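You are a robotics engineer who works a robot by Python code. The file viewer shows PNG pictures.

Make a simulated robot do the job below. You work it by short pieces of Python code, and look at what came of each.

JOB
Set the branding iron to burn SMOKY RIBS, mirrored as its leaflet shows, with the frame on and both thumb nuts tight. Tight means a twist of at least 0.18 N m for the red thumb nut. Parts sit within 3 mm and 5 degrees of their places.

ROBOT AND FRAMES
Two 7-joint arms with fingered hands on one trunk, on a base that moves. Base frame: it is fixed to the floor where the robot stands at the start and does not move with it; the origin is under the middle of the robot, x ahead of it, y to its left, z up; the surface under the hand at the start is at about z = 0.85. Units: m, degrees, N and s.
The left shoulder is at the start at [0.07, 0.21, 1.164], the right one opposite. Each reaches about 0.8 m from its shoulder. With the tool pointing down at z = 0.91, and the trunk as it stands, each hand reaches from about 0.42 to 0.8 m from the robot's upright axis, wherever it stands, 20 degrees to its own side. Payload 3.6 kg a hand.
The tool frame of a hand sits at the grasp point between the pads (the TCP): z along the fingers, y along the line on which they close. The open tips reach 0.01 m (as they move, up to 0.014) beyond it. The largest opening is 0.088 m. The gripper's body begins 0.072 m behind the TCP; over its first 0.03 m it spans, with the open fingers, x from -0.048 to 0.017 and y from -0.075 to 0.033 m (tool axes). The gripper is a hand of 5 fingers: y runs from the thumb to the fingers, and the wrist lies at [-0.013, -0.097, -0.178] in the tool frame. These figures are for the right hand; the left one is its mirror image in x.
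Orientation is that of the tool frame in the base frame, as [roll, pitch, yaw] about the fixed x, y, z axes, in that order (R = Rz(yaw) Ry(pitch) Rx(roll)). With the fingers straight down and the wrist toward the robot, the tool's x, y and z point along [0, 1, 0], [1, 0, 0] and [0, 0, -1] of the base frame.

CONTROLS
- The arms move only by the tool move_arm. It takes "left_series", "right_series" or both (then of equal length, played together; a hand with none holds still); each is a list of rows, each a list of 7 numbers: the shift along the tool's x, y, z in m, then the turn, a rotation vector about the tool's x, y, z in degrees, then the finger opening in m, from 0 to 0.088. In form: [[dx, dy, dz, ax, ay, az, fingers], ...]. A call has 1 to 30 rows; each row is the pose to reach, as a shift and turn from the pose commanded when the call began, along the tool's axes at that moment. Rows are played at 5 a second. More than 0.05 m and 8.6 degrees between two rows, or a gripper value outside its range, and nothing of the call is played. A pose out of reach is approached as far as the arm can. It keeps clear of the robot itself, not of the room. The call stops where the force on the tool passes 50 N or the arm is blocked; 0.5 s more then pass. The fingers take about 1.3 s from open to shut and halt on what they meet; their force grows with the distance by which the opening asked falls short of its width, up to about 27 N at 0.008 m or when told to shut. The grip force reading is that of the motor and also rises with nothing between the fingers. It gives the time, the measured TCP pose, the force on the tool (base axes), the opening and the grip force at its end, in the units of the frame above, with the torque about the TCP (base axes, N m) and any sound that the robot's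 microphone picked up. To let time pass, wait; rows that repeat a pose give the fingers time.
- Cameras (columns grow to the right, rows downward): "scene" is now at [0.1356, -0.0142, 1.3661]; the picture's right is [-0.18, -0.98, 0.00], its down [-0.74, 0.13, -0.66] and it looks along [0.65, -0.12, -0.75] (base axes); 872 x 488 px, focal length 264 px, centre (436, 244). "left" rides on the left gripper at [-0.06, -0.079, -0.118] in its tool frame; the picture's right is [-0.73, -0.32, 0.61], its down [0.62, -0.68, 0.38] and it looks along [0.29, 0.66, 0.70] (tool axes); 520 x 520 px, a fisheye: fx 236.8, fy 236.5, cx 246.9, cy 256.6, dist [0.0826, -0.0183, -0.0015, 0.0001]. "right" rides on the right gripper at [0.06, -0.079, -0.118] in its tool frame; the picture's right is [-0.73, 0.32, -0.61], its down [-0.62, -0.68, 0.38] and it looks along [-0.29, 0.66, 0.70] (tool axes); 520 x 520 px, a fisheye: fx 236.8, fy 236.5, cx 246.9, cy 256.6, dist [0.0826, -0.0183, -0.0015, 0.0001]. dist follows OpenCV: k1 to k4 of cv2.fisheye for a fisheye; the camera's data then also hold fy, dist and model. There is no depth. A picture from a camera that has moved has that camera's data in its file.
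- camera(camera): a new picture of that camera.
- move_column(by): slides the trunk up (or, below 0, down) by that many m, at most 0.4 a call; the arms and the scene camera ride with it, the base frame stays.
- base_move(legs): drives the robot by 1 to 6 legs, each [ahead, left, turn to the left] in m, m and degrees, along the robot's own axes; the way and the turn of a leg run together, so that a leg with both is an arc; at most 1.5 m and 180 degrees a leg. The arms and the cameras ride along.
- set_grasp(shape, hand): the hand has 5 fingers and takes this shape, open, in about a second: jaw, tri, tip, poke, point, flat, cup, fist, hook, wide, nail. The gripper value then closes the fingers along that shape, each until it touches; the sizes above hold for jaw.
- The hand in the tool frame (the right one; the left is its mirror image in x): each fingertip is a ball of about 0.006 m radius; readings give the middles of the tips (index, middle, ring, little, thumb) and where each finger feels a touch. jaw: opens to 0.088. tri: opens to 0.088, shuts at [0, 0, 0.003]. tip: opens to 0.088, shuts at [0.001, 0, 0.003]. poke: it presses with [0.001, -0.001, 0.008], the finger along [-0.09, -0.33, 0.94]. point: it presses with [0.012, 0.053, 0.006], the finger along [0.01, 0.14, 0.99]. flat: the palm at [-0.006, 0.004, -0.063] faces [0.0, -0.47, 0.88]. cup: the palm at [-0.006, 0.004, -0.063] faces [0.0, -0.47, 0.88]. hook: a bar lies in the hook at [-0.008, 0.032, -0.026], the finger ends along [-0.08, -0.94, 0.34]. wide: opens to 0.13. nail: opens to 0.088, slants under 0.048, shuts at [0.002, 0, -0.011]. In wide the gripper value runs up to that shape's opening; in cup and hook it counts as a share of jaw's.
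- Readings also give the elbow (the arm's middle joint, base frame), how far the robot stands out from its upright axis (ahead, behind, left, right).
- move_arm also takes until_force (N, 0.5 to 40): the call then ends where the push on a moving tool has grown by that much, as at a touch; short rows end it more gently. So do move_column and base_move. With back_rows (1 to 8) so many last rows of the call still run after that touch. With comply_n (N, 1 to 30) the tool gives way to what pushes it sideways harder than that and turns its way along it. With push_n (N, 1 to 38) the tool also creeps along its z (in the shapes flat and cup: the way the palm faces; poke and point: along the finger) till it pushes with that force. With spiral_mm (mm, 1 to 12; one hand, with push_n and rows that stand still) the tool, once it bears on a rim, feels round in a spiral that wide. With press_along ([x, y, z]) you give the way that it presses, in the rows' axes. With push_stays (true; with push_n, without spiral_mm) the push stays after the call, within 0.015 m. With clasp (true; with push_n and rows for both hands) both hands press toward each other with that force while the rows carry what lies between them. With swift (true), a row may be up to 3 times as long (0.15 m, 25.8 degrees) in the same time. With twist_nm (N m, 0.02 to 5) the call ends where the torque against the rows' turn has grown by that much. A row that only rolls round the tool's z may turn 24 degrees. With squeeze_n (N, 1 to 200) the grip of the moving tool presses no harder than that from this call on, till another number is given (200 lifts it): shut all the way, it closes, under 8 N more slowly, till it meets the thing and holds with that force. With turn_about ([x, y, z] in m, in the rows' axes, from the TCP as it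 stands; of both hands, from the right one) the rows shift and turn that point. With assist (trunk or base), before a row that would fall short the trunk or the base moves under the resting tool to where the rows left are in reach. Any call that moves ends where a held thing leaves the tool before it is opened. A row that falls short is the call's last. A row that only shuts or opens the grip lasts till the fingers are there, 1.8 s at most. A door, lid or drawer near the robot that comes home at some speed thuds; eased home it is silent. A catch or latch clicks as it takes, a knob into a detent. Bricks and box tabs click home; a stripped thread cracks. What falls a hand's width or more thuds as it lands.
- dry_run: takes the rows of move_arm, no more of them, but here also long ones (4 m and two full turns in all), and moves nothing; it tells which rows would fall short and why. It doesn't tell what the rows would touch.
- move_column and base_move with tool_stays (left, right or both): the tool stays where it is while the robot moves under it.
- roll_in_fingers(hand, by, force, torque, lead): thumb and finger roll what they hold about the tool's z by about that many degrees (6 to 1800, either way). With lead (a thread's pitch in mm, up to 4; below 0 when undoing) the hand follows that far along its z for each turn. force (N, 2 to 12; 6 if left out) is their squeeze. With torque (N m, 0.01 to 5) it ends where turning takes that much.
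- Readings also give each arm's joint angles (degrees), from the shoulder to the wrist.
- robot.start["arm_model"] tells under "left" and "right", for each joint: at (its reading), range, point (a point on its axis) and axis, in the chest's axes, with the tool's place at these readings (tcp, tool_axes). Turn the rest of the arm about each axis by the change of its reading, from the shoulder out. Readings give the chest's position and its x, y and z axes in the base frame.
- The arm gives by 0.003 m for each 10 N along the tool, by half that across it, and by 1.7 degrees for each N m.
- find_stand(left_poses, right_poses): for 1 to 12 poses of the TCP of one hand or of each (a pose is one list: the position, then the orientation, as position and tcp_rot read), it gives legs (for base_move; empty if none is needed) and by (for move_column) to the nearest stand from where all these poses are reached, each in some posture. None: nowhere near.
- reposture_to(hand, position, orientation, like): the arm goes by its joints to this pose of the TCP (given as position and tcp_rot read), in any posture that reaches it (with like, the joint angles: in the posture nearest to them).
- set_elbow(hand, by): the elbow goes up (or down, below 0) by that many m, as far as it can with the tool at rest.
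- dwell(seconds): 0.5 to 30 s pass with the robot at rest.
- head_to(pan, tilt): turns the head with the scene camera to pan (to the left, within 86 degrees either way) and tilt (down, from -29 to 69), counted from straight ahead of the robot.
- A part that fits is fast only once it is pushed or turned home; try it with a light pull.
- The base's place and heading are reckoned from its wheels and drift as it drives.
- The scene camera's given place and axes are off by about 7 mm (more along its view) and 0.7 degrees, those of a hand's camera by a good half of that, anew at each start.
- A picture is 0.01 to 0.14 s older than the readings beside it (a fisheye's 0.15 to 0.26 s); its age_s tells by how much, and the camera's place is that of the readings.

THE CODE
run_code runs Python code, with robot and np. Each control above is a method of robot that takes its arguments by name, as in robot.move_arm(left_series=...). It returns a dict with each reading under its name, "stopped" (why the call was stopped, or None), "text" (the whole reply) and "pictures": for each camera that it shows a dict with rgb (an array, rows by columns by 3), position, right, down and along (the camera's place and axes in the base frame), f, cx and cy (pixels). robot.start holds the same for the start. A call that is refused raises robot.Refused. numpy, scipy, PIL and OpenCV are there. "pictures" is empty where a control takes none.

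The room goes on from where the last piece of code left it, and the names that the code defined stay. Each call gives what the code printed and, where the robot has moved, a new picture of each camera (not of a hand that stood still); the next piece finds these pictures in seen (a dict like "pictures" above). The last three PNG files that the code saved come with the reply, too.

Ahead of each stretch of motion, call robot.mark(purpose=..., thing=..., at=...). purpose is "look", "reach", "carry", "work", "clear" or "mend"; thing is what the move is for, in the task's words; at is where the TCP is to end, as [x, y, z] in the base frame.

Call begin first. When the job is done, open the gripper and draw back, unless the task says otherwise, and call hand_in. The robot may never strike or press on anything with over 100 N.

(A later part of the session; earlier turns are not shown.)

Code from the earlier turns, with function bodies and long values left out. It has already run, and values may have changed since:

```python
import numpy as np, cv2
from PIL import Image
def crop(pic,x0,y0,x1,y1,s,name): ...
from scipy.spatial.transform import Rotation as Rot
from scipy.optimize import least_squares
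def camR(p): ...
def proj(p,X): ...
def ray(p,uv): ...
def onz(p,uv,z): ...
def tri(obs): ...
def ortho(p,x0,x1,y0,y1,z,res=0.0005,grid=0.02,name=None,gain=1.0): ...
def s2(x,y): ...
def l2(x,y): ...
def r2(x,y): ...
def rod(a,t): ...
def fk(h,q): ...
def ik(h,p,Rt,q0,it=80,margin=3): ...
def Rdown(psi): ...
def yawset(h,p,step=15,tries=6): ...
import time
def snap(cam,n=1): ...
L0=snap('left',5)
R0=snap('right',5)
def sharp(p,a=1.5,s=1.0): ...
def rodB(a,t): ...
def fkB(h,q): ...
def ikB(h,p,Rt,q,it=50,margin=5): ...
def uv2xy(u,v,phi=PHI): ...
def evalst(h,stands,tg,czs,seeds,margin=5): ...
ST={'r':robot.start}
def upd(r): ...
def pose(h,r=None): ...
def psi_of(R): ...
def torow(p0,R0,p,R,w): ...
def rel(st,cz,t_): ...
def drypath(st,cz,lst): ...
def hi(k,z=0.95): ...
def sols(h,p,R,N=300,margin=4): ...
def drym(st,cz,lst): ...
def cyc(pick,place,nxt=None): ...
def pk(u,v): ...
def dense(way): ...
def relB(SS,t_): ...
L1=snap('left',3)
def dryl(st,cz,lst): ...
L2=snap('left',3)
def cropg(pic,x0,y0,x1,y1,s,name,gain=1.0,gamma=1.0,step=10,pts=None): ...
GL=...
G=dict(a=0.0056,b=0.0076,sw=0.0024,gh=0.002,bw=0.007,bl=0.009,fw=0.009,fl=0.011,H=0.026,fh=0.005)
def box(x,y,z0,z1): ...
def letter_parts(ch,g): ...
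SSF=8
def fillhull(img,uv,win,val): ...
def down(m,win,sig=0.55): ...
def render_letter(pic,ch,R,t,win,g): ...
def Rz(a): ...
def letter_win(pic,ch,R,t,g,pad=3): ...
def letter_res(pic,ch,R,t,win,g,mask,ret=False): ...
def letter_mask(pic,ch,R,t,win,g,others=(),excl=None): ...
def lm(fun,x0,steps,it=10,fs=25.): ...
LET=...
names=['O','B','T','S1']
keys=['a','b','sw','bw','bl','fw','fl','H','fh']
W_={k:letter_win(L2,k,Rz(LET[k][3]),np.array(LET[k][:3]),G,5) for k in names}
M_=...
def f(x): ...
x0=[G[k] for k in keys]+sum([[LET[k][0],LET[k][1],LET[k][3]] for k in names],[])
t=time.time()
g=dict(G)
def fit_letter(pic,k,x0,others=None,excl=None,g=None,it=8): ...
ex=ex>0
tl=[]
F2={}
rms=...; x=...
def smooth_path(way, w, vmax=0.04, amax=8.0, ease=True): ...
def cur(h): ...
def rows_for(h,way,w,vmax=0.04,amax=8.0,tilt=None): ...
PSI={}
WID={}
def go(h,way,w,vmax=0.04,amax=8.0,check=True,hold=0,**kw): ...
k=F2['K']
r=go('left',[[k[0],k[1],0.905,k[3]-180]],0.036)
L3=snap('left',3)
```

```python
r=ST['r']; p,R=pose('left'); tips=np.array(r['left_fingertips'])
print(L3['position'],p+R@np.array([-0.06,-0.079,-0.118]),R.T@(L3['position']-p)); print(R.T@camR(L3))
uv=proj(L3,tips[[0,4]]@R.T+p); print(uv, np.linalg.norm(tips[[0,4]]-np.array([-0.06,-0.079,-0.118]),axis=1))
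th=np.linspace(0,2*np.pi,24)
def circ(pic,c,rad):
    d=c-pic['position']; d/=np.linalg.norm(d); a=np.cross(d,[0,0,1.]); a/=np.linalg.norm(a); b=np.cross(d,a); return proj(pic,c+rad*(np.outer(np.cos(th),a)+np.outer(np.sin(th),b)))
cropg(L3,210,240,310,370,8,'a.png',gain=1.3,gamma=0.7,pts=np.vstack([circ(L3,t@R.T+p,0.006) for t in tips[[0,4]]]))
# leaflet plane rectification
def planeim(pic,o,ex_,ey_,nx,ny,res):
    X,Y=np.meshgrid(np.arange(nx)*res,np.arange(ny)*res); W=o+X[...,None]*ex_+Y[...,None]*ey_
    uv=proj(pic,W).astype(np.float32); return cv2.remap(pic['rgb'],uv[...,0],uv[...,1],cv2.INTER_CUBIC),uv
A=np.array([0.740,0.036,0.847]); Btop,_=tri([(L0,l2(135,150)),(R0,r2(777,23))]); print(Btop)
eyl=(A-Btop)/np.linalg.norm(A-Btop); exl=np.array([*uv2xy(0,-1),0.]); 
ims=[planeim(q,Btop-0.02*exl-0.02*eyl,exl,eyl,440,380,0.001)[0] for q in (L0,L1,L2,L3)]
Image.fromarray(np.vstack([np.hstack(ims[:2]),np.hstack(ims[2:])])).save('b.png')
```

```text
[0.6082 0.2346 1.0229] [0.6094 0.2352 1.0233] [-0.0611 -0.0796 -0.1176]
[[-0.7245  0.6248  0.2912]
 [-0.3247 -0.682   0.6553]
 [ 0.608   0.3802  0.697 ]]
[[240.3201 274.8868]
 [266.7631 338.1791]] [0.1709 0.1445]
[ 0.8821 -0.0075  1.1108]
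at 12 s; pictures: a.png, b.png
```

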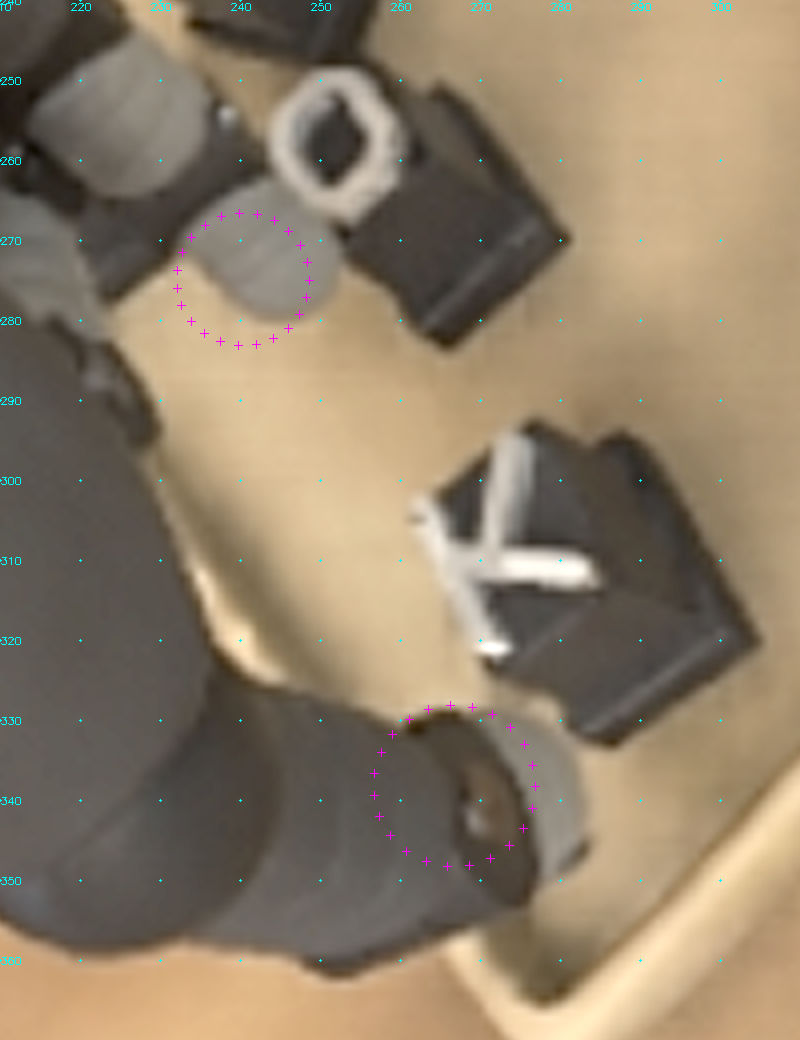

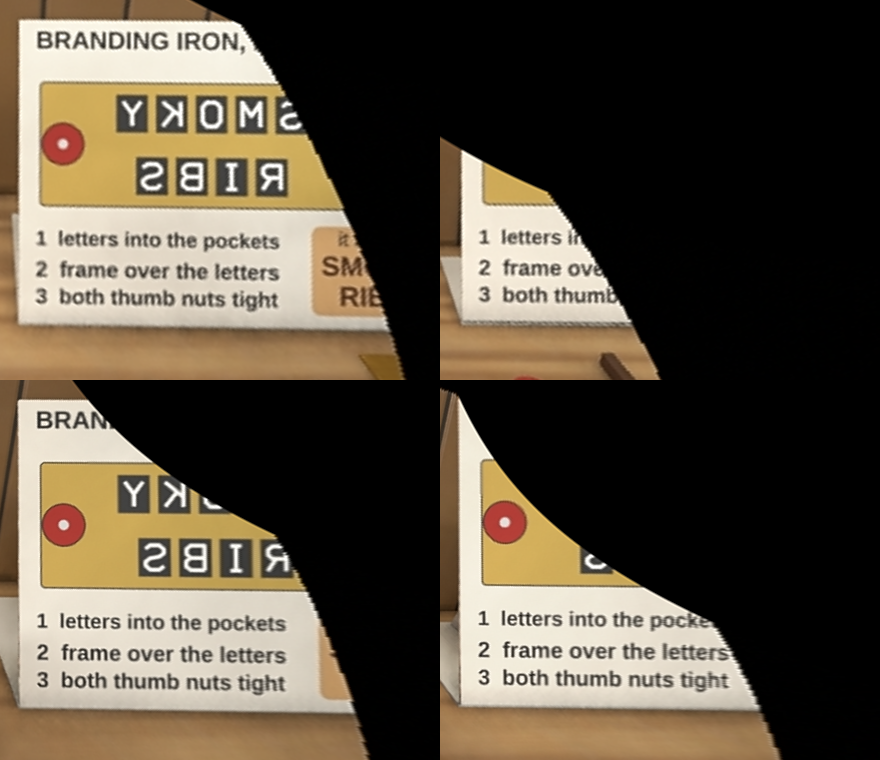

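```python
for i in range(3):
    r=robot.camera(camera='left'); print(r['pictures']['left']['position'],r['pictures']['left']['along'],r.get('left_position'),r.get('left_tcp_rot'))
print(r['text'])
print(seen['left']['position'])
for nm,pic,pp,rr in (('L0',L0,robot.start['left_position'],robot.start['left_tcp_rot']),('L1',L1,[0.3586, 0.3436, 0.9815],[-179.8, 0.1, 97.8]),('L2',L2,[0.6953, 0.2074, 0.9819],[-179.9, 0.1, 62.3]),('L3',L3,[0.7086, 0.2386, 0.9054],[179.8, 0.2, 55.1])):
    R=Rot.from_euler('xyz',rr,degrees=True).as_matrix(); print(nm,R.T@(pic['position']-np.array(pp)),Rot.from_matrix(R.T@camR(pic)).as_rotvec(degrees=True))
```

```text
[0.6082 0.2346 1.0229] [ 0.7046 -0.1395 -0.6956] None None
[0.6082 0.2346 1.0229] [ 0.7046 -0.1395 -0.6956] None None
[0.6082 0.2346 1.0229] [ 0.7046 -0.1395 -0.6956] None None
taken
[0.6082 0.2346 1.0229]
L0 [-0.0581 -0.079  -0.1181] [ -39.1907  -45.6238 -136.1074]
L1 [-0.0596 -0.0805 -0.1164] [ -39.3138  -45.6581 -136.2242]
L2 [-0.0605 -0.0788 -0.1154] [ -39.2508  -45.4477 -136.2345]
L3 [-0.0611 -0.0796 -0.1176] [ -39.4161  -45.3952 -136.0384]
at 12 s; pictures: none, as the robot has not moved
```

```python
VIEWS={'L0':L0,'L1':L1,'L2':L2,'L3':L3}
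OBS={}  # point -> {view: uv}
def match_plane(tag,ref,others,o,ex_,ey_,nx,ny,res,half=14,srch=10,roi=None,nmax=40,thr=0.85):
    ia,uva=planeim(VIEWS[ref],o,ex_,ey_,nx,ny,res); ga=cv2.cvtColor(ia,cv2.COLOR_RGB2GRAY).astype(np.float32)
    def valid(uv): return cv2.erode((np.hypot(uv[...,0]-246.9,uv[...,1]-256.6)<275).astype(np.uint8)&(uv.min(-1)>2)&(uv.max(-1)<517),np.ones((2*half+3,)*2))
    m=valid(uva); m[:half+srch]=0; m[-half-srch-1:]=0; m[:,:half+srch]=0; m[:,-half-srch-1:]=0
    if roi is not None: m=m&roi
    pts=cv2.goodFeaturesToTrack(ga,nmax,0.05,half*1.5,mask=m.astype(np.uint8),blockSize=7)[:,0].astype(int)
    for v in others:
        ib,uvb=planeim(VIEWS[v],o,ex_,ey_,nx,ny,res); gb=cv2.cvtColor(ib,cv2.COLOR_RGB2GRAY).astype(np.float32); mb=valid(uvb); n=0
        for i,(x,y) in enumerate(pts):
            T=ga[y-half:y+half+1,x-half:x+half+1]; Sx=gb[y-half-srch:y+half+srch+1,x-half-srch:x+half+srch+1]
            c=cv2.matchTemplate(Sx,T,cv2.TM_CCOEFF_NORMED); j,k=np.unravel_index(c.argmax(),c.shape)
            if c.max()<thr or min(j,k)==0 or max(j,k)==2*srch or not mb[y+j-srch,x+k-srch]: continue
            dx=k-srch+0.5*(c[j,k-1]-c[j,k+1])/(c[j,k-1]-2*c[j,k]+c[j,k+1]); dy=j-srch+0.5*(c[j-1,k]-c[j+1,k])/(c[j-1,k]-2*c[j,k]+c[j+1,k])
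            d=OBS.setdefault('%s%d'%(tag,i),{}); d[ref]=uva[y,x].astype(float); d[v]=proj(VIEWS[v],o+(x+dx)*res*ex_+(y+dy)*res*ey_); n+=1
        print(tag,v,n)
roi=np.zeros((380,440),np.uint8); roi[25:315,28:]=1
match_plane('lf','L2',['L0','L1','L3'],Btop-0.02*exl-0.02*eyl,exl,eyl,440,380,0.001,half=10,roi=roi,nmax=60)
ex3=np.zeros((520,520),np.uint8); cv2.fillPoly(ex3,[np.array([(150,200),(195,212),(222,236),(243,262),(252,268),(252,278),(232,300),(240,323),(270,327),(284,338),(284,370),(150,370)])],1); ex3=ex3>0
FIT={'L2':F2}
for v,exm in (('L0',None),('L1',None),('L3',ex3)):
    FIT[v]={}; tl=[]
    for k in ['K','O','B','S1','M','T','Y']:
        x0=F2[k].copy()
        if v!='L3': x0[1]-=0.003
        oth={j:F2[j]+(x0-F2[k]) for j in F2}
        x,rms,im=fit_letter(VIEWS[v],k,x0,oth,exm); FIT[v][k]=x; tl.append(im); print(v,k,((x-F2[k])*[1000,1000,1000,1]).round(1),round(rms,1))
    Image.fromarray(np.hstack(tl)).save(v+'.png')
```

```text
lf L0 60
lf L1 11
lf L3 31
L0 K [ 4.6 -2.4  0.   1.6] 14.9
L0 O [ 4.6 -2.7  0.   0.5] 10.5
L0 B [ 3.8 -3.1  0.   1.8] 11.4
L0 S1 [ 3.9 -3.   0.   0.5] 10.4
L0 M [ 3.3 -3.1  0.   1.2] 13.7
L0 T [ 3.9 -2.6  0.   0.3] 10.4
L0 Y [ 3.4 -3.8  0.  -0.4] 12.2
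L1 K [ 3.3 -4.6  0.   1.4] 13.2
L1 O [ 2.9 -5.1  0.  -0.3] 11.6
L1 B [ 0.7 -4.6  0.  -1.8] 10.2
L1 S1 [ 1.6 -5.   0.   0.6] 9.5
L1 M [ 1.5 -5.   0.   1.8] 18.4
L1 T [ 2.2 -4.9  0.  -0. ] 11.8
L1 Y [ 1.7 -5.8  0.   0.7] 17.1
L3 K [1.  0.7 0.  1. ] 18.9
L3 O [1.1 0.4 0.  0.5] 8.9
L3 B [ 1.   0.4  0.  -0.4] 11.7
L3 S1 [ 0.8  0.6  0.  -2.3] 9.1
L3 M [ 1.4  0.1  0.  -1.2] 13.8
L3 T [ 0.7  0.2  0.  -0.2] 8.9
L3 Y [ 2.   0.3  0.  -1. ] 10.2
at 12 s; pictures: L0.png, L1.png, L3.png
```

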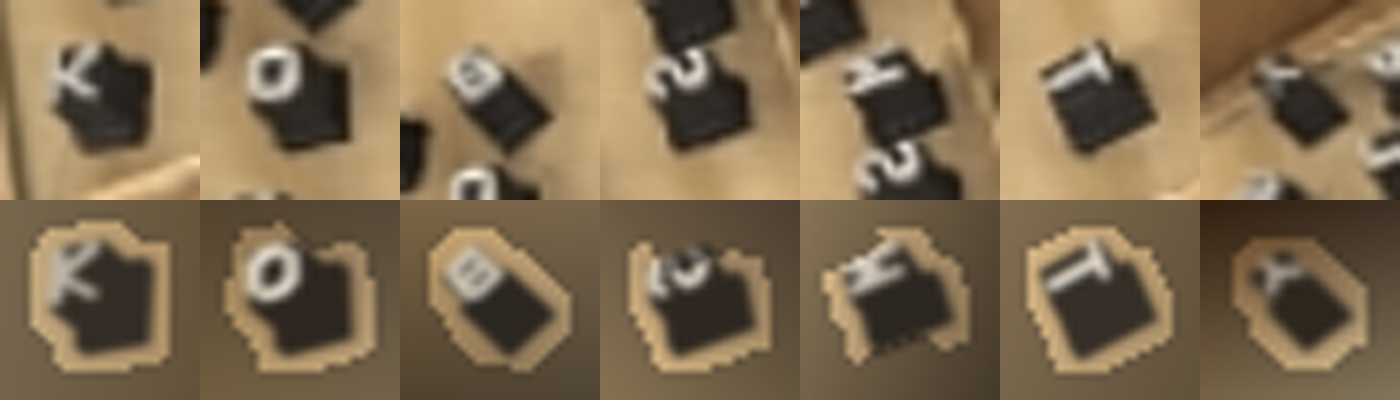

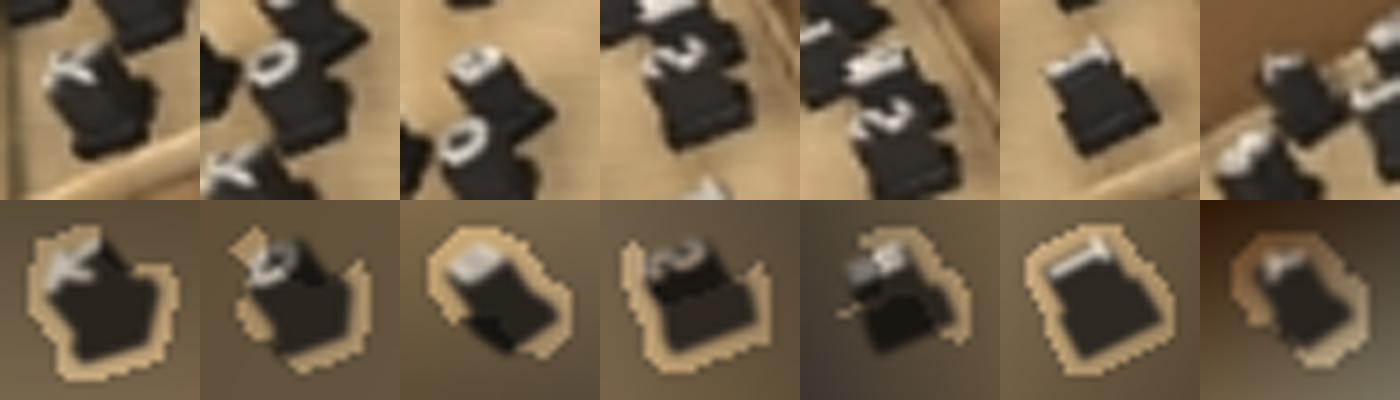

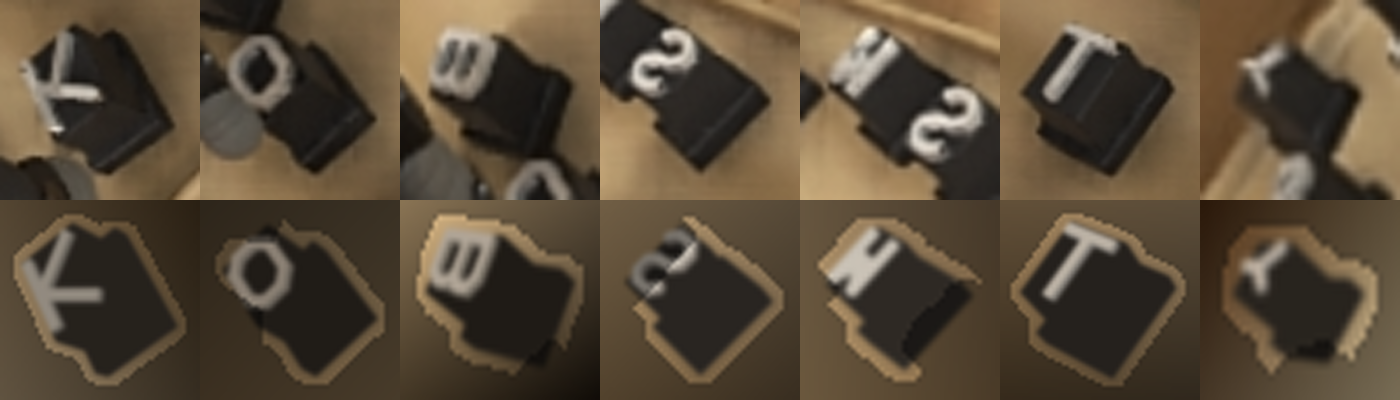

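```python
GL['K']=[[(-1,-1),(-1,1)],[(1,1),(-1,-0.15)],[(-0.45,0.12),(1,-1)]]
def letter_mask(pic,ch,R,t,win,g,others=(),excl=None):
    d,_,_=render_letter(pic,ch,R,t,win,g); m=cv2.dilate((d>0.3).astype(np.uint8),np.ones((5,5)))>0
    for c2,R2,t2 in others:
        d2,_,_=render_letter(pic,c2,R2,t2,win,g)
        if np.linalg.norm(t2-pic['position'])<np.linalg.norm(t-pic['position']): m&=~(d2>0.03)
        else: m&=~((d2>0.03)&(d<0.9))
    if excl is not None: m&=~excl[win[1]:win[3],win[0]:win[2]]
    return m
for v,exm in (('L0',None),('L1',None),('L2',ex),('L3',ex3)):
    for k in ['K','O','B','S1','T','Y','M']:
        x0=FIT[v][k]; oth={j:F2[j]+(x0-F2[k]) for j in F2}
        FIT[v][k],rms,im=fit_letter(VIEWS[v],k,x0,oth,exm,it=4)
        OBS.setdefault('let'+k,{})[v]=proj(VIEWS[v],FIT[v][k][:3]-[0,0,0.006])
def darkspot(pic,uv,rad=3):
    u,v=int(round(uv[0])),int(round(uv[1])); a=pic['rgb'][v-rad:v+rad+1,u-rad:u+rad+1,0].astype(float)
    j,k=np.unravel_index(cv2.GaussianBlur(a,(0,0),0.8).argmin(),a.shape); u+=k-rad; v+=j-rad
    a=pic['rgb'][v-rad:v+rad+1,u-rad:u+rad+1,0].astype(float); w=np.clip((np.percentile(a,70)+a.min())/2+5-a,0,None); yy,xx=np.mgrid[-rad:rad+1,-rad:rad+1]; w[np.hypot(xx,yy)>rad+.3]=0
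    return np.array([u+(w*xx).sum()/w.sum(),v+(w*yy).sum()/w.sum()])
OBS['nutA']={'L0':darkspot(L0,(393,209),2),'L1':darkspot(L1,(407,87),2),'L2':darkspot(L2,(461,220)),'L3':darkspot(L3,(460,133))}
OBS['nutB']={'L0':darkspot(L0,(265,286),2),'L1':darkspot(L1,(261,168),2),'L2':darkspot(L2,(290,448)),'L3':darkspot(L3,(294,460),4)}
print(OBS['nutA'],OBS['nutB'])
GRP={'L0':0,'L1':0,'L2':1,'L3':1}
TIPOBS=[(np.array([0.0003,0.0248,0.0036]),(244,270.5)),(np.array([0.0002,-0.0274,0.0028]),(273,339.5))]
MOUNT={'left':(np.array([-0.06,-0.079,-0.118]),Rot.from_rotvec([-39.29,-45.53,-136.15],degrees=True).as_matrix())}
def corr(pic,dm,dp=None,db=None):
    q=dict(pic); R=camR(pic); p=np.array(pic['position'])+R@dm[:3]; R=R@Rot.from_rotvec(dm[3:]).as_matrix()
    if dp is not None: p=p+dp[:3]; R=Rot.from_rotvec(dp[3:]).as_matrix()@R
    if db is not None: Q=Rot.from_rotvec([0,0,db[2]]).as_matrix(); c=np.array([0.6,0.2,0]); p=Q@(p-c)+c+[db[0],db[1],0]; R=Q@R
    q['position']=p; q['right'],q['down'],q['along']=R.T; return q
def toolcam(h,dm):
    q=dict(L3); q['position']=MOUNT[h][0]; q['right'],q['down'],q['along']=MOUNT[h][1].T; return corr(q,dm)
def BA(tipw=0.3):
    vs=list(VIEWS); pts=[k for k in OBS if len(OBS[k])>1]
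    def cams(x): return {v:corr(VIEWS[v],x[:6],x[9+6*i:15+6*i],x[6:9] if GRP[v]==0 else None) for i,v in enumerate(vs)}
    rays={v:(np.array([i for i,k in enumerate(pts) if v in OBS[k]]),np.array([camR(VIEWS[v]).T@ray(VIEWS[v],OBS[k][v]) for k in pts if v in OBS[k]]),np.array([OBS[k][v] for k in pts if v in OBS[k]])) for v in vs}
    wt=np.array([0.5 if k.startswith('lf') else 1.5 for k in pts])
    def solve(C):
        A=np.zeros((len(pts),3,3)); b=np.zeros((len(pts),3)); X=None
        for rep in range(2):
            A[:]=0;b[:]=0
            for v in vs:
                idx,d,_=rays[v]; d=d@camR(C[v]).T; M=np.eye(3)-d[:,:,None]*d[:,None,:]
                if X is not None: M=M/np.sum((X[idx]-C[v]['position'])**2,1)[:,None,None]
                A[idx]+=M; b[idx]+=M@C[v]['position']
            X=np.linalg.solve(A,b[...,None])[...,0]
        return X
    def f(x):
        C=cams(x); X=solve(C); r=[((proj(C[v],X[rays[v][0]])-rays[v][2])*wt[rays[v][0],None]/0.35).ravel() for v in vs]
        r+=[x[:3]/0.0025,x[3:6]/np.radians(0.35),x[6:8]/0.005,[x[8]/0.01],(x[9:].reshape(-1,6)/([0.0006]*3+[np.radians(0.1)]*3)).ravel()]
        tc=toolcam('left',x[:6]); r+=[(proj(tc,t_)-uv_)*tipw for t_,uv_ in TIPOBS]
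        zz=np.array([X[i,2] for i,k in enumerate(pts) if k.startswith('let')]); r.append((zz-zz.mean())/0.0004)
        return np.concatenate(r)
    s=least_squares(f,np.zeros(9+6*len(vs)),loss='soft_l1',f_scale=1.5,x_scale=0.001,diff_step=None)
    cov=np.linalg.inv(s.jac.T@s.jac); sd=np.sqrt(np.diag(cov)); x=s.x; C=cams(x); X=solve(C)
    print('mount t mm',(x[:3]*1000).round(2),'+-',(sd[:3]*1000).round(2),'r deg',np.degrees(x[3:6]).round(2),'+-',np.degrees(sd[3:6]).round(2),'drift',x[6:9],'rms',np.sqrt(np.mean(s.fun**2)))
    for i,v in enumerate(vs): print(v,(x[9+6*i:12+6*i]*1000).round(1),np.degrees(x[12+6*i:15+6*i]).round(2))
    return x[:6],C,dict(zip(pts,X))
DM,CC,XX=BA(0.6)
for k in XX:
    if not k.startswith('lf'): print(k,XX[k])
tc=toolcam('left',DM); print([proj(tc,t_)-uv_ for t_,uv_ in TIPOBS], tc['position'])
```

```text
{'L0': array([393.0199, 208.8709]), 'L1': array([405.3913,  85.3723]), 'L2': array([461.5665, 220.1888]), 'L3': array([460.4239, 131.6376])} {'L0': array([264.6982, 286.018 ]), 'L1': array([260.6786, 167.619 ]), 'L2': array([289.8196, 447.9327]), 'L3': array([293.6153, 459.5131])}
mount t mm [-1.89  0.84  2.24] +- [0.9  1.27 2.63] r deg [-0.11 -0.06 -0.31] +- [0.19 0.19 0.23] drift [-0.0022  0.0009  0.0049] rms 0.21424680890315106
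L0 [-0.3 -0.2 -0.1] [-0.04  0.03 -0.01]
L1 [ 0.2  0.2 -0.2] [ 0.05 -0.02  0.04]
L2 [0.3 0.1 0.6] [ 0.   -0.01  0.01]
L3 [-0.3 -0.1 -0.2] [-0.02  0.02 -0.02]
letK [0.7104 0.2378 0.8718]
letO [0.7513 0.2068 0.872 ]
letB [0.7927 0.1839 0.871 ]
letS1 [0.7769 0.1271 0.8716]
letT [0.6959 0.1679 0.8717]
letY [0.9449 0.1085 0.8716]
letM [0.815  0.1074 0.8717]
nutA [0.608  0.0474 0.8581]
nutB [0.6508 0.3305 0.8583]
[array([0.5786, 3.1421]), array([-1.0345, -1.3875])] [-0.0575 -0.0775 -0.1173]
at 12 s; pictures: none, as the robot has not moved
```

```python
def cal(pic): return corr(pic,DM)
def toolpose_from(picc,h='left'):
    tc=toolcam(h,DM); R=camR(picc)@camR(tc).T; return np.array(picc['position'])-R@tc['position'],R
print('rim',tri([(CC['L2'],(395,295)),(CC['L3'],(403,220)),(CC['L1'],(351,106))]))
ZT=0.8777
for k in F2:
    F2[k]=fit_letter(CC['L2'],k,F2[k]+[0.003,0.002,ZT-F2[k][2],0],{j:F2[j] for j in F2},ex,it=5)[0]
LET={k:v.copy() for k,v in F2.items()}
for k in LET: print(k,LET[k])
c3=CC['L3']; xk,rms,im=fit_letter(c3,'K',LET['K'],LET,ex3); pt,Rt=toolpose_from(c3); print(xk,rms,pt,psi_of(Rt),cur('left'))
def shift_to(h,dp,dpsi,w,n=None,level=True,vmax=0.015,**kw):
    # relative move in base axes, n rows, eased
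    p0,R0=pose(h); dp=np.array(dp,float); n=n or int(np.ceil(max(np.linalg.norm(dp)/vmax,abs(dpsi)/6,1)))
    w0=WID[h]; rows=[]
    for i in range(1,n+1):
        s=i/n; rows.append([*map(float,R0.T@(dp*s)),0.0,0.0,float(-dpsi*s),float(w0+(w-w0)*min(1,2*s))])
    r=upd(robot.move_arm(**{h+'_series':rows},**kw)); WID[h]=w; PSI[h]=PSI.get(h,0)+dpsi
    print(h,'stop',r['stopped'],'pos',r[h+'_position'],'rot',r[h+'_tcp_rot'],'w',r[h+'_width'],'grip',r[h+'_finger_force'],'F',r[h+'_ft_force'],'tips',[r[h+'_fingertips'][i] for i in (0,4)])
    return r
tgt=np.array([xk[0],xk[1],ZT-0.006])-Rdown(xk[3]-180)@np.array([0.0,-0.0007,0])
dp=tgt-pt; dpsi=xk[3]-180-psi_of(Rt); print(dp,dpsi)
r=shift_to('left',dp,dpsi,0.032,n=3)
L4=snap('left',3); c4=cal(L4)
def wire(pic,ch,R,t,g=None):
    f,b,s=letter_parts(ch,g or G); return proj(pic,np.r_[f,b]@R.T+t)
cropg(L4,200,230,340,370,7,'a.png',gain=1.3,gamma=0.7,pts=wire(c4,'K',Rz(xk[3]),xk[:3]));
```

```text
rim (array([0.645 , 0.1419, 0.8561]), [array([ 0.3, -2.3]), array([ 1.7, -0.4]), array([-1.3,  0.9])])
K [  0.7104   0.2378   0.8777 145.7229]
O [  0.7514   0.2069   0.8777 -29.1585]
I [  0.8085   0.2218   0.8777 -38.7165]
B [0.7922 0.184  0.8777 2.0872]
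S1 [ 0.7767  0.1272  0.8777 62.7737]
M [ 0.815   0.1074  0.8777 65.7559]
S2 [  0.8968   0.1443   0.8777 -61.3067]
R [ 0.9075  0.0793  0.8777 86.9921]
Y [  0.9448   0.1085   0.8777 175.9336]
L [ 0.8726  0.1033  0.8777 65.1288]
T [   0.6959    0.168     0.8777 -104.8385]
[  0.7105   0.2378   0.8777 146.4812] 13.11231742927341 [0.7072 0.2381 0.9048] -34.973959414498005 [  0.7086   0.2386   0.9054 -34.8993]
[ 0.0039 -0.0007 -0.0331] 1.455194366238878
left stop None pos [0.7117, 0.2356, 0.8724] rot [-180.0, 0.2, 56.2] w 0.0324 grip 0.1 F [-0.3, -0.1, 0.2] tips [[-0.0013, 0.0219, 0.0027], [0.0001, -0.0228, 0.0019]]
at 13 s; pictures: scene, left, a.png
```

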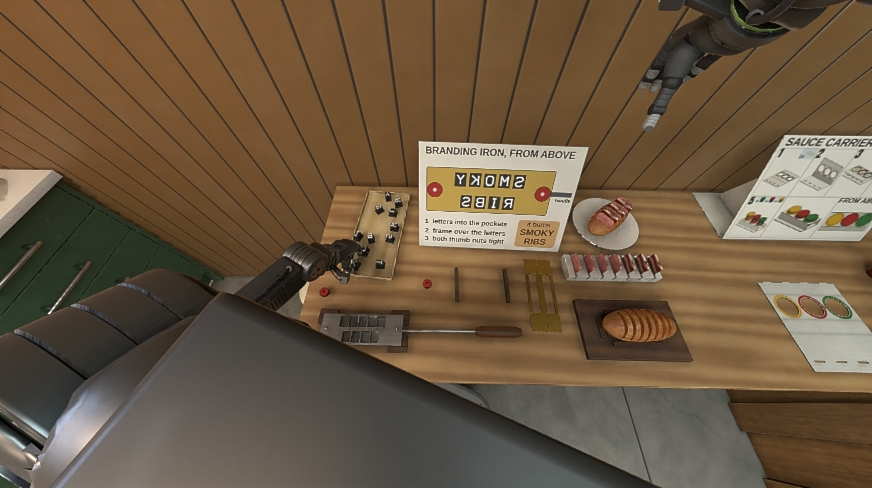

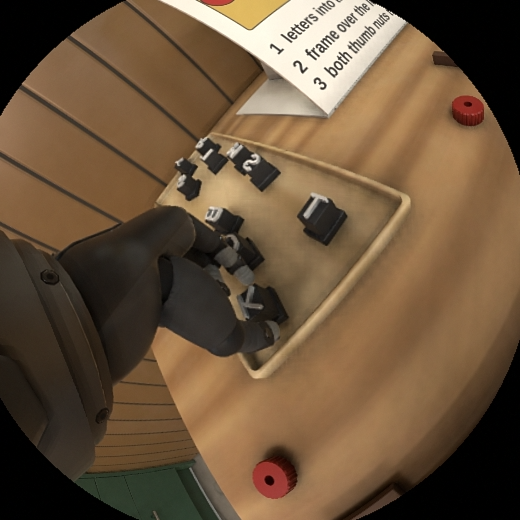

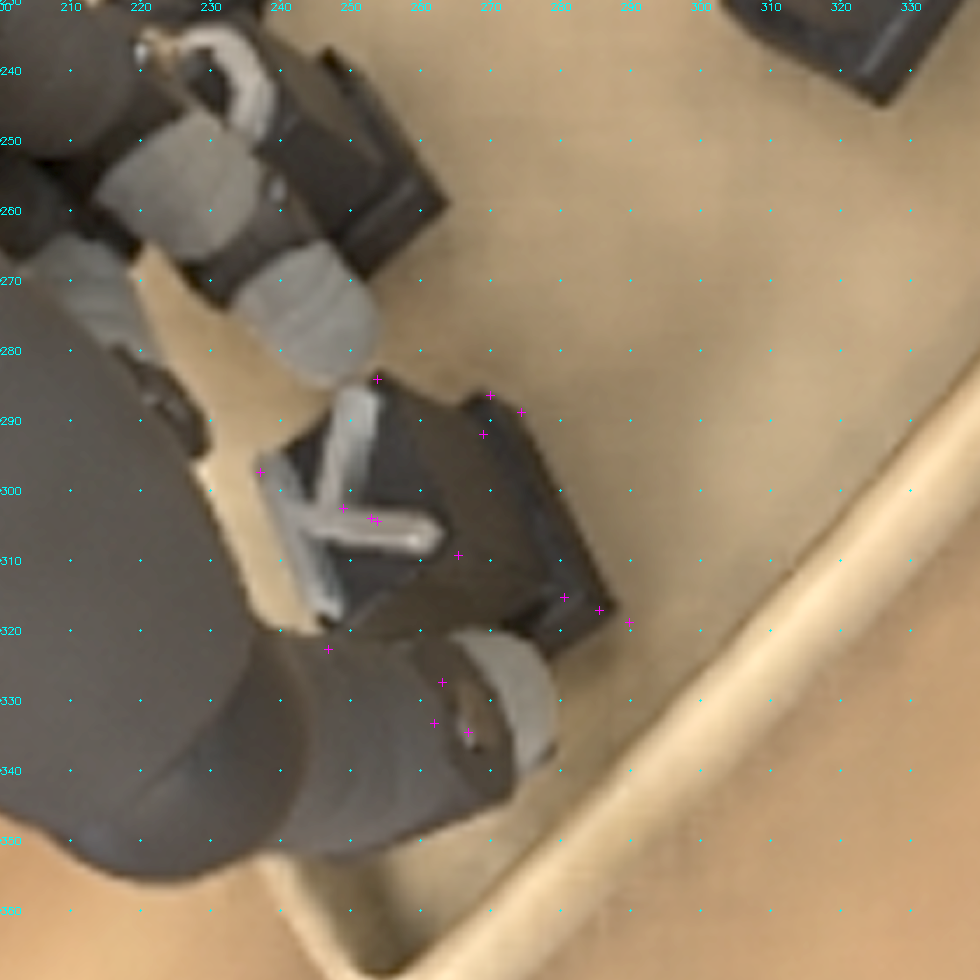

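```python
def poly(*ps):
    m=np.zeros((520,520),np.uint8)
    for p_ in ps: cv2.fillPoly(m,[np.array(p_)],1)
    return m>0
ex4=poly([(150,200),(222,236),(255,270),(255,281),(248,284),(240,285),(228,300),(236,318),(270,319),(279,324),(281,342),(260,360),(150,370)])
xk4,rms,im=fit_letter(c4,'K',xk,LET,ex4); p4,R4=toolpose_from(c4); print(xk4,rms,'in tool',R4.T@(xk4[:3]-p4),xk4[3]-180-psi_of(R4))
robot.mark(purpose='carry',thing='letter K',at=[0.56,0.25,0.885])
r=upd(robot.move_arm(left_series=[[0,0,0,0,0,0,0.0]],squeeze_n=14)); WID['left']=0.0
print(r['text'][:700])
L5=snap('left',3); c5=cal(L5)
cropg(L5,200,230,340,370,7,'a.png',gain=1.3,gamma=0.7,pts=wire(c5,'K',Rz(xk4[3]),xk4[:3])); print(L5['position']-L4['position'])
```

```text
[  0.7115   0.2372   0.8777 146.2853] 9.081113078008967 in tool [ 0.0015 -0.0014 -0.0049] 0.23835228878458992
time_s: 14.9
left_position: [0.7119, 0.2356, 0.8721]
left_tcp_rot: [-180.0, 0.2, 56.2]
left_ft_force: [-0.3, 0.8, -0.6]
left_mean force: [0.01, -0.15, 0.02]
left_moment: [-0.01, 0.02, -0.01]
left_width: 0.0156
left_finger_force: 14.2
left_shape: tip
left_fingertips: [[0.0, 0.0114, 0.0029], [0.007, -0.0038, -0.0445], [0.0213, -0.0065, -0.0512], [0.0295, -0.0064, -0.0554], [-0.0005, -0.0134, 0.0018]]
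left_touch: [[0.0002, 0.009, 0.0028], -, -, -, [-0.0002, -0.0108, 0.0028]]
left_joint angles: [-28.3, 36.7, 4.3, 104.4, 28.8, -39.2, 10.7]
left_elbow: [0.4185, 0.4683, 1.1431]
right_position: [0.5991, -0.2748, 1.3418]
right_tcp_rot: [-180.0, 0.1, 54.7]
right_ft_force: [-1.2, -0.5, 0.3]
right_mean 
[ 0.0003  0.     -0.0002]
at 15 s; pictures: scene, left, a.png
```

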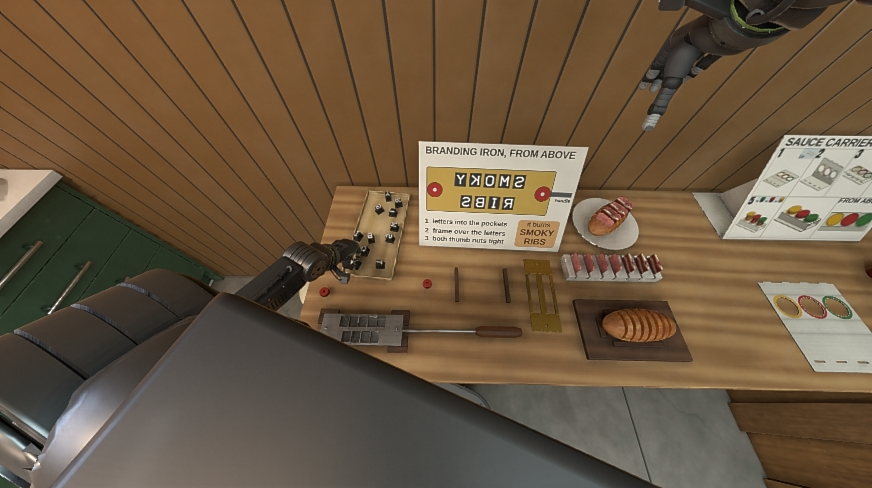

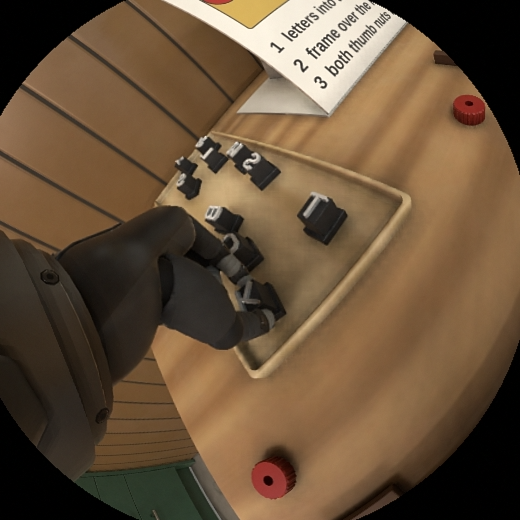

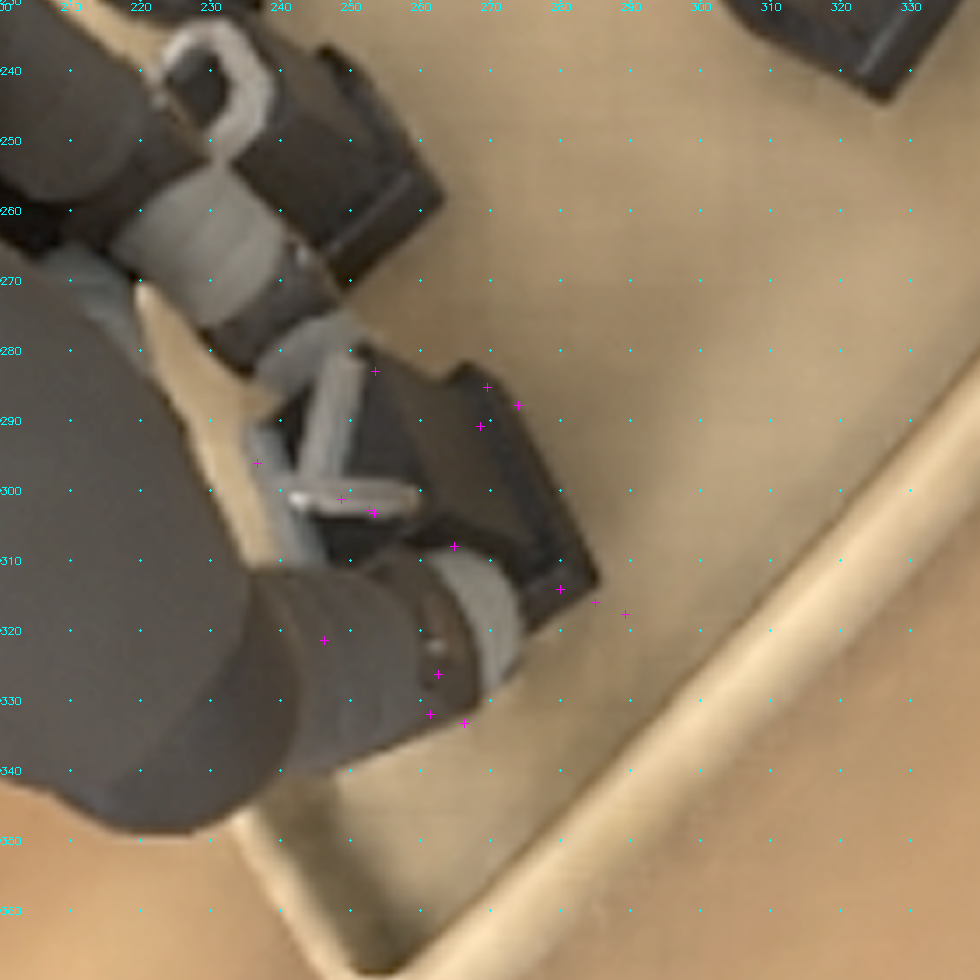

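```python
for nm,a,b in (('FL',(271.5,186.5),l2(146,935)),('NL',(274.5,223.5),l2(163,1052)),('FR',(398.5,127),l2(467,800)),('NR',(424.5,163.5),l2(523,935))):
    print(nm,tri([(CC['L1'],a),(CC['L0'],b)]))
ims=[ortho(CC[v],0.44,0.62,0.10,0.37,0.861,0.0002,0.02,n) for v,n in (('L0','a.png'),('L1','b.png'),('L2','c.png'))]
```

```text
FL (array([0.5856, 0.3278, 0.8599]), [array([ 0.5, -0.1]), array([-0.4,  0.1])])
NL (array([0.5143, 0.3484, 0.8606]), [array([-0.1,  0. ]), array([ 0.1, -0. ])])
FR (array([0.5336, 0.1274, 0.8608]), [array([-0.1,  0. ]), array([ 0.1, -0. ])])
NR (array([0.4579, 0.148 , 0.8623]), [array([-0.2, -0. ]), array([0.2, 0. ])])
at 15 s; pictures: a.png, b.png, c.png
```

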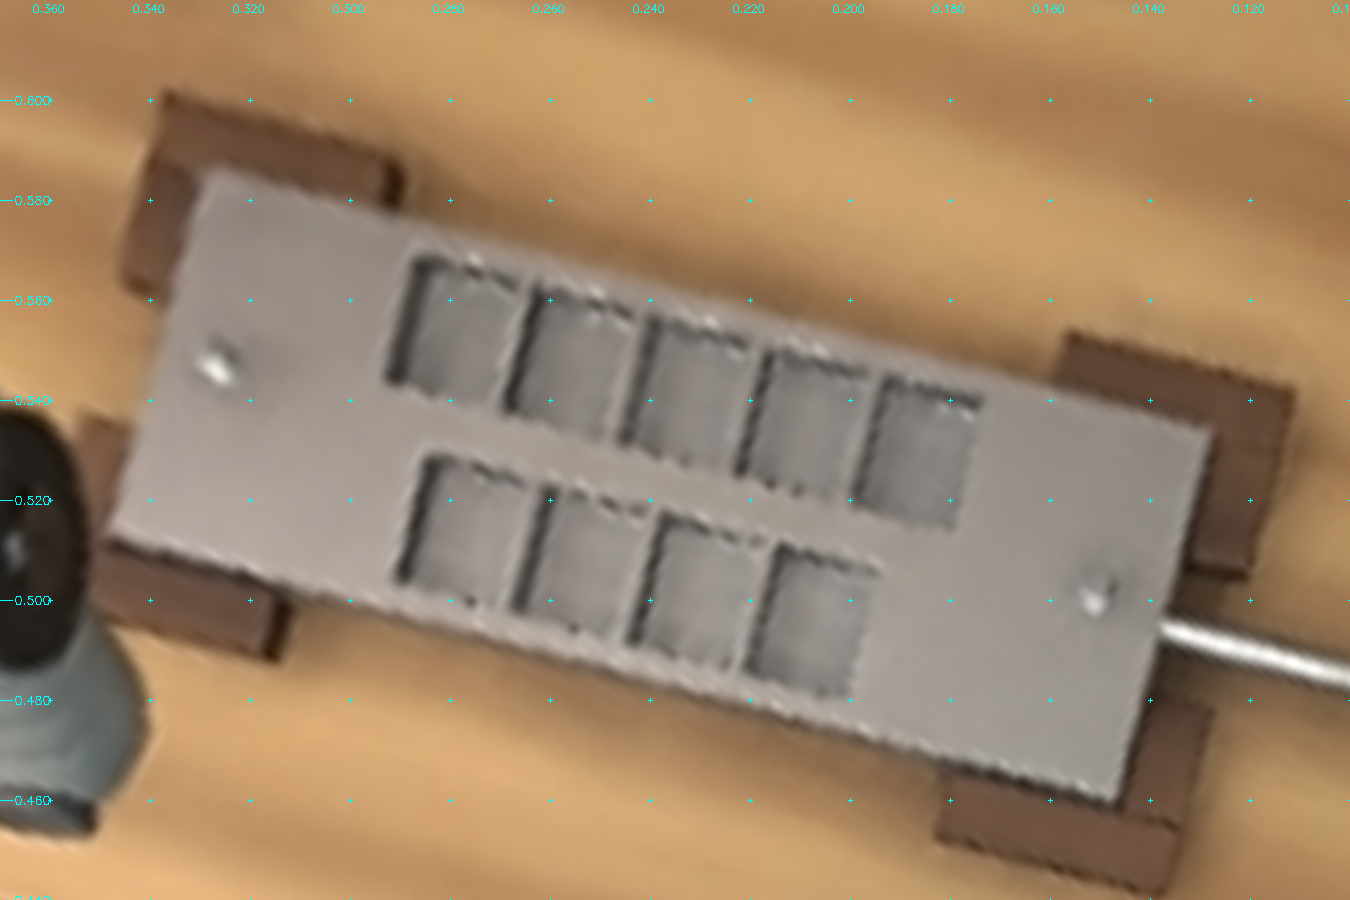

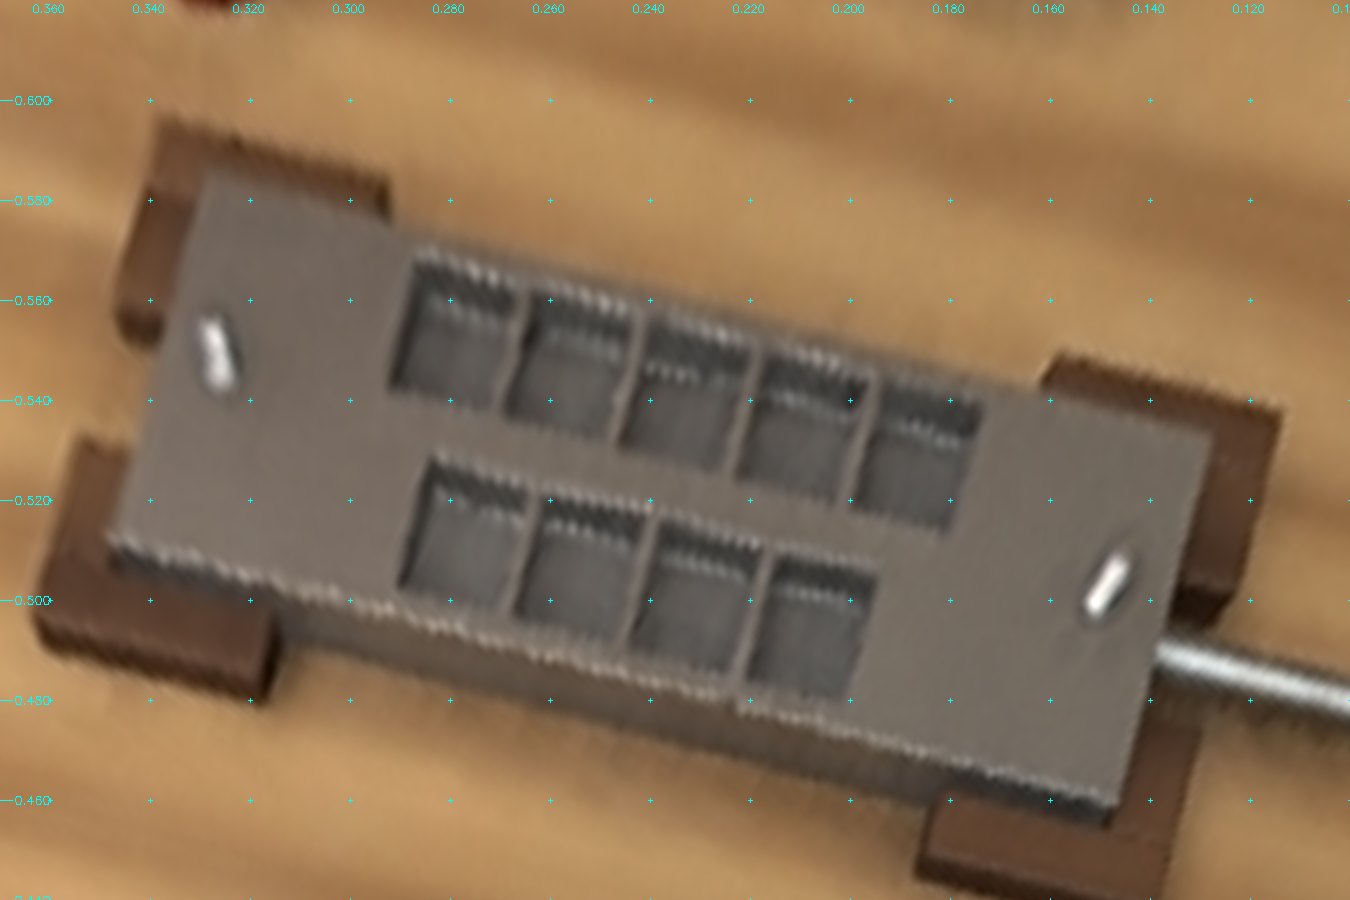

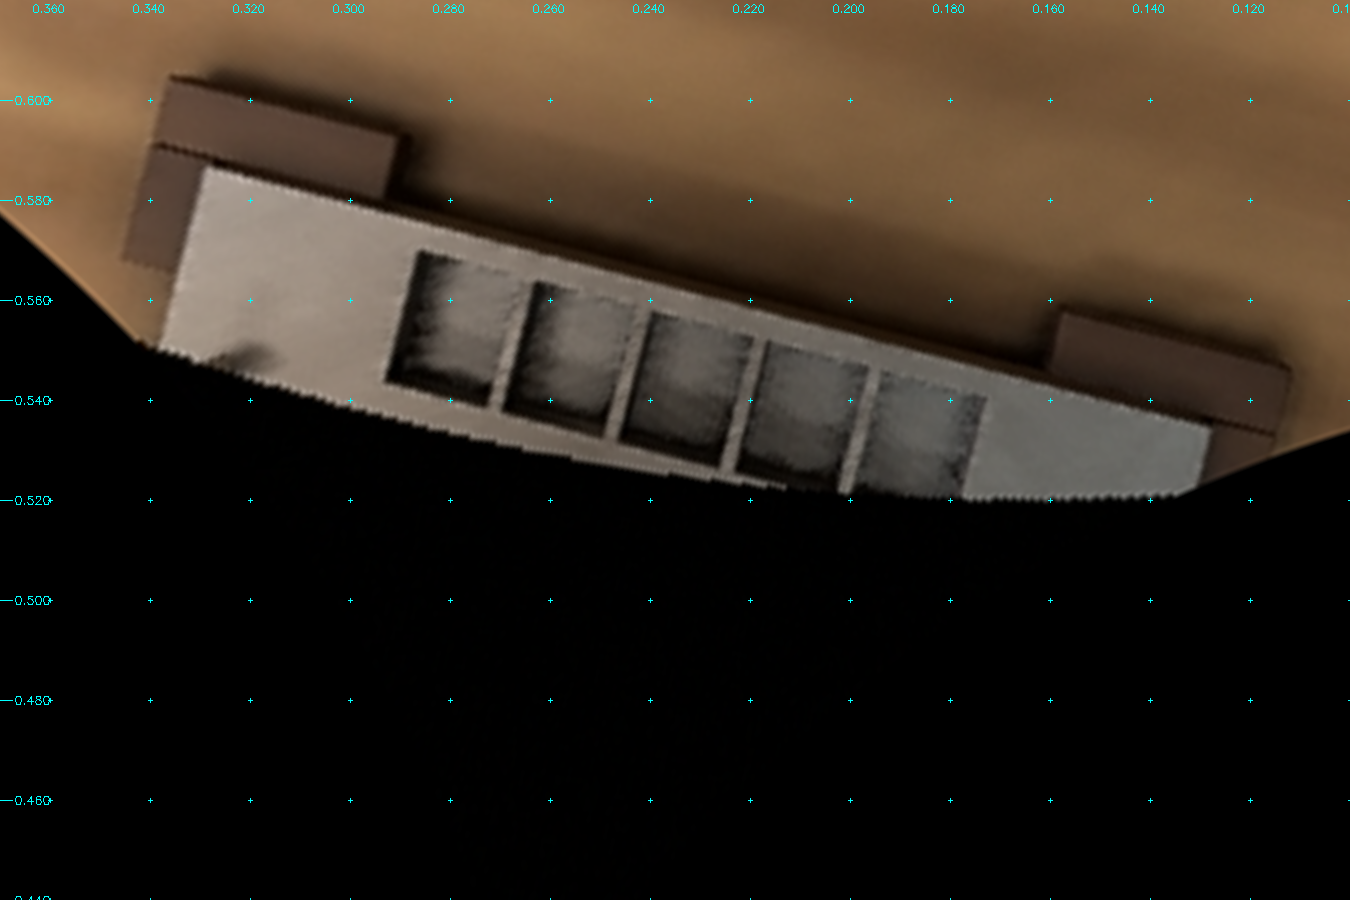

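```python
PL=np.array([0.5237,0.2378,0.861,-14.5])
PG=dict(L=0.104,W=0.0385,pitch=0.024,ro=0.0195,pw=0.0106,pl=0.0136,stud=0.0905)
SLOT={'Y':(1,2),'K':(1,1),'O':(1,0),'M':(1,-1),'S2':(1,-2),'S1':(-1,1.5),'B':(-1,.5),'I':(-1,-.5),'R':(-1,-1.5)}
def pocket(k,pl=None):
    pl=PL if pl is None else pl; s=SLOT[k]; return pl[:3]+Rz(pl[3])@np.array([s[0]*PG['ro'],s[1]*PG['pitch'],0])
pkK=pocket('K'); c=cur('left'); print(pkK)
robot.mark(purpose='carry',thing='letter K',at=[float(pkK[0]),float(pkK[1]),0.875])
r=go('left',[[c[0],c[1],0.895,c[3]],[c[0]-0.012,c[1]+0.002,0.918,c[3]-8],[pkK[0]+0.01,pkK[1],0.915,PL[3]-172],[pkK[0],pkK[1],0.895,PL[3]-180]],0.0,vmax=0.025)
print(r['left_joint angles'],r['left_touch'])
L6=snap('left',3); c6=cal(L6)
cropg(L6,0,0,520,520,2,'a.png',gain=1.3,gamma=0.7,step=50)
cropg(L6,200,230,340,370,7,'b.png',gain=1.3,gamma=0.7);
```

```text
[0.5486 0.2562 0.861 ]
left rows 23 stop None pos [0.5471 0.2553 0.8963] rot [-179.9, 0.2, -104.7] err mm [-1.5 -0.9  1.3] w 0.0158 grip 14.1 F [0.4, 0.3, 0.1]
[11.7, 65.8, -58.0, 109.1, 81.3, -79.8, -125.1] [[-0.0009, 0.0094, 0.003], None, None, None, [-0.0002, -0.0113, 0.0023]]
at 20 s; pictures: scene, left, a.png, b.png
```

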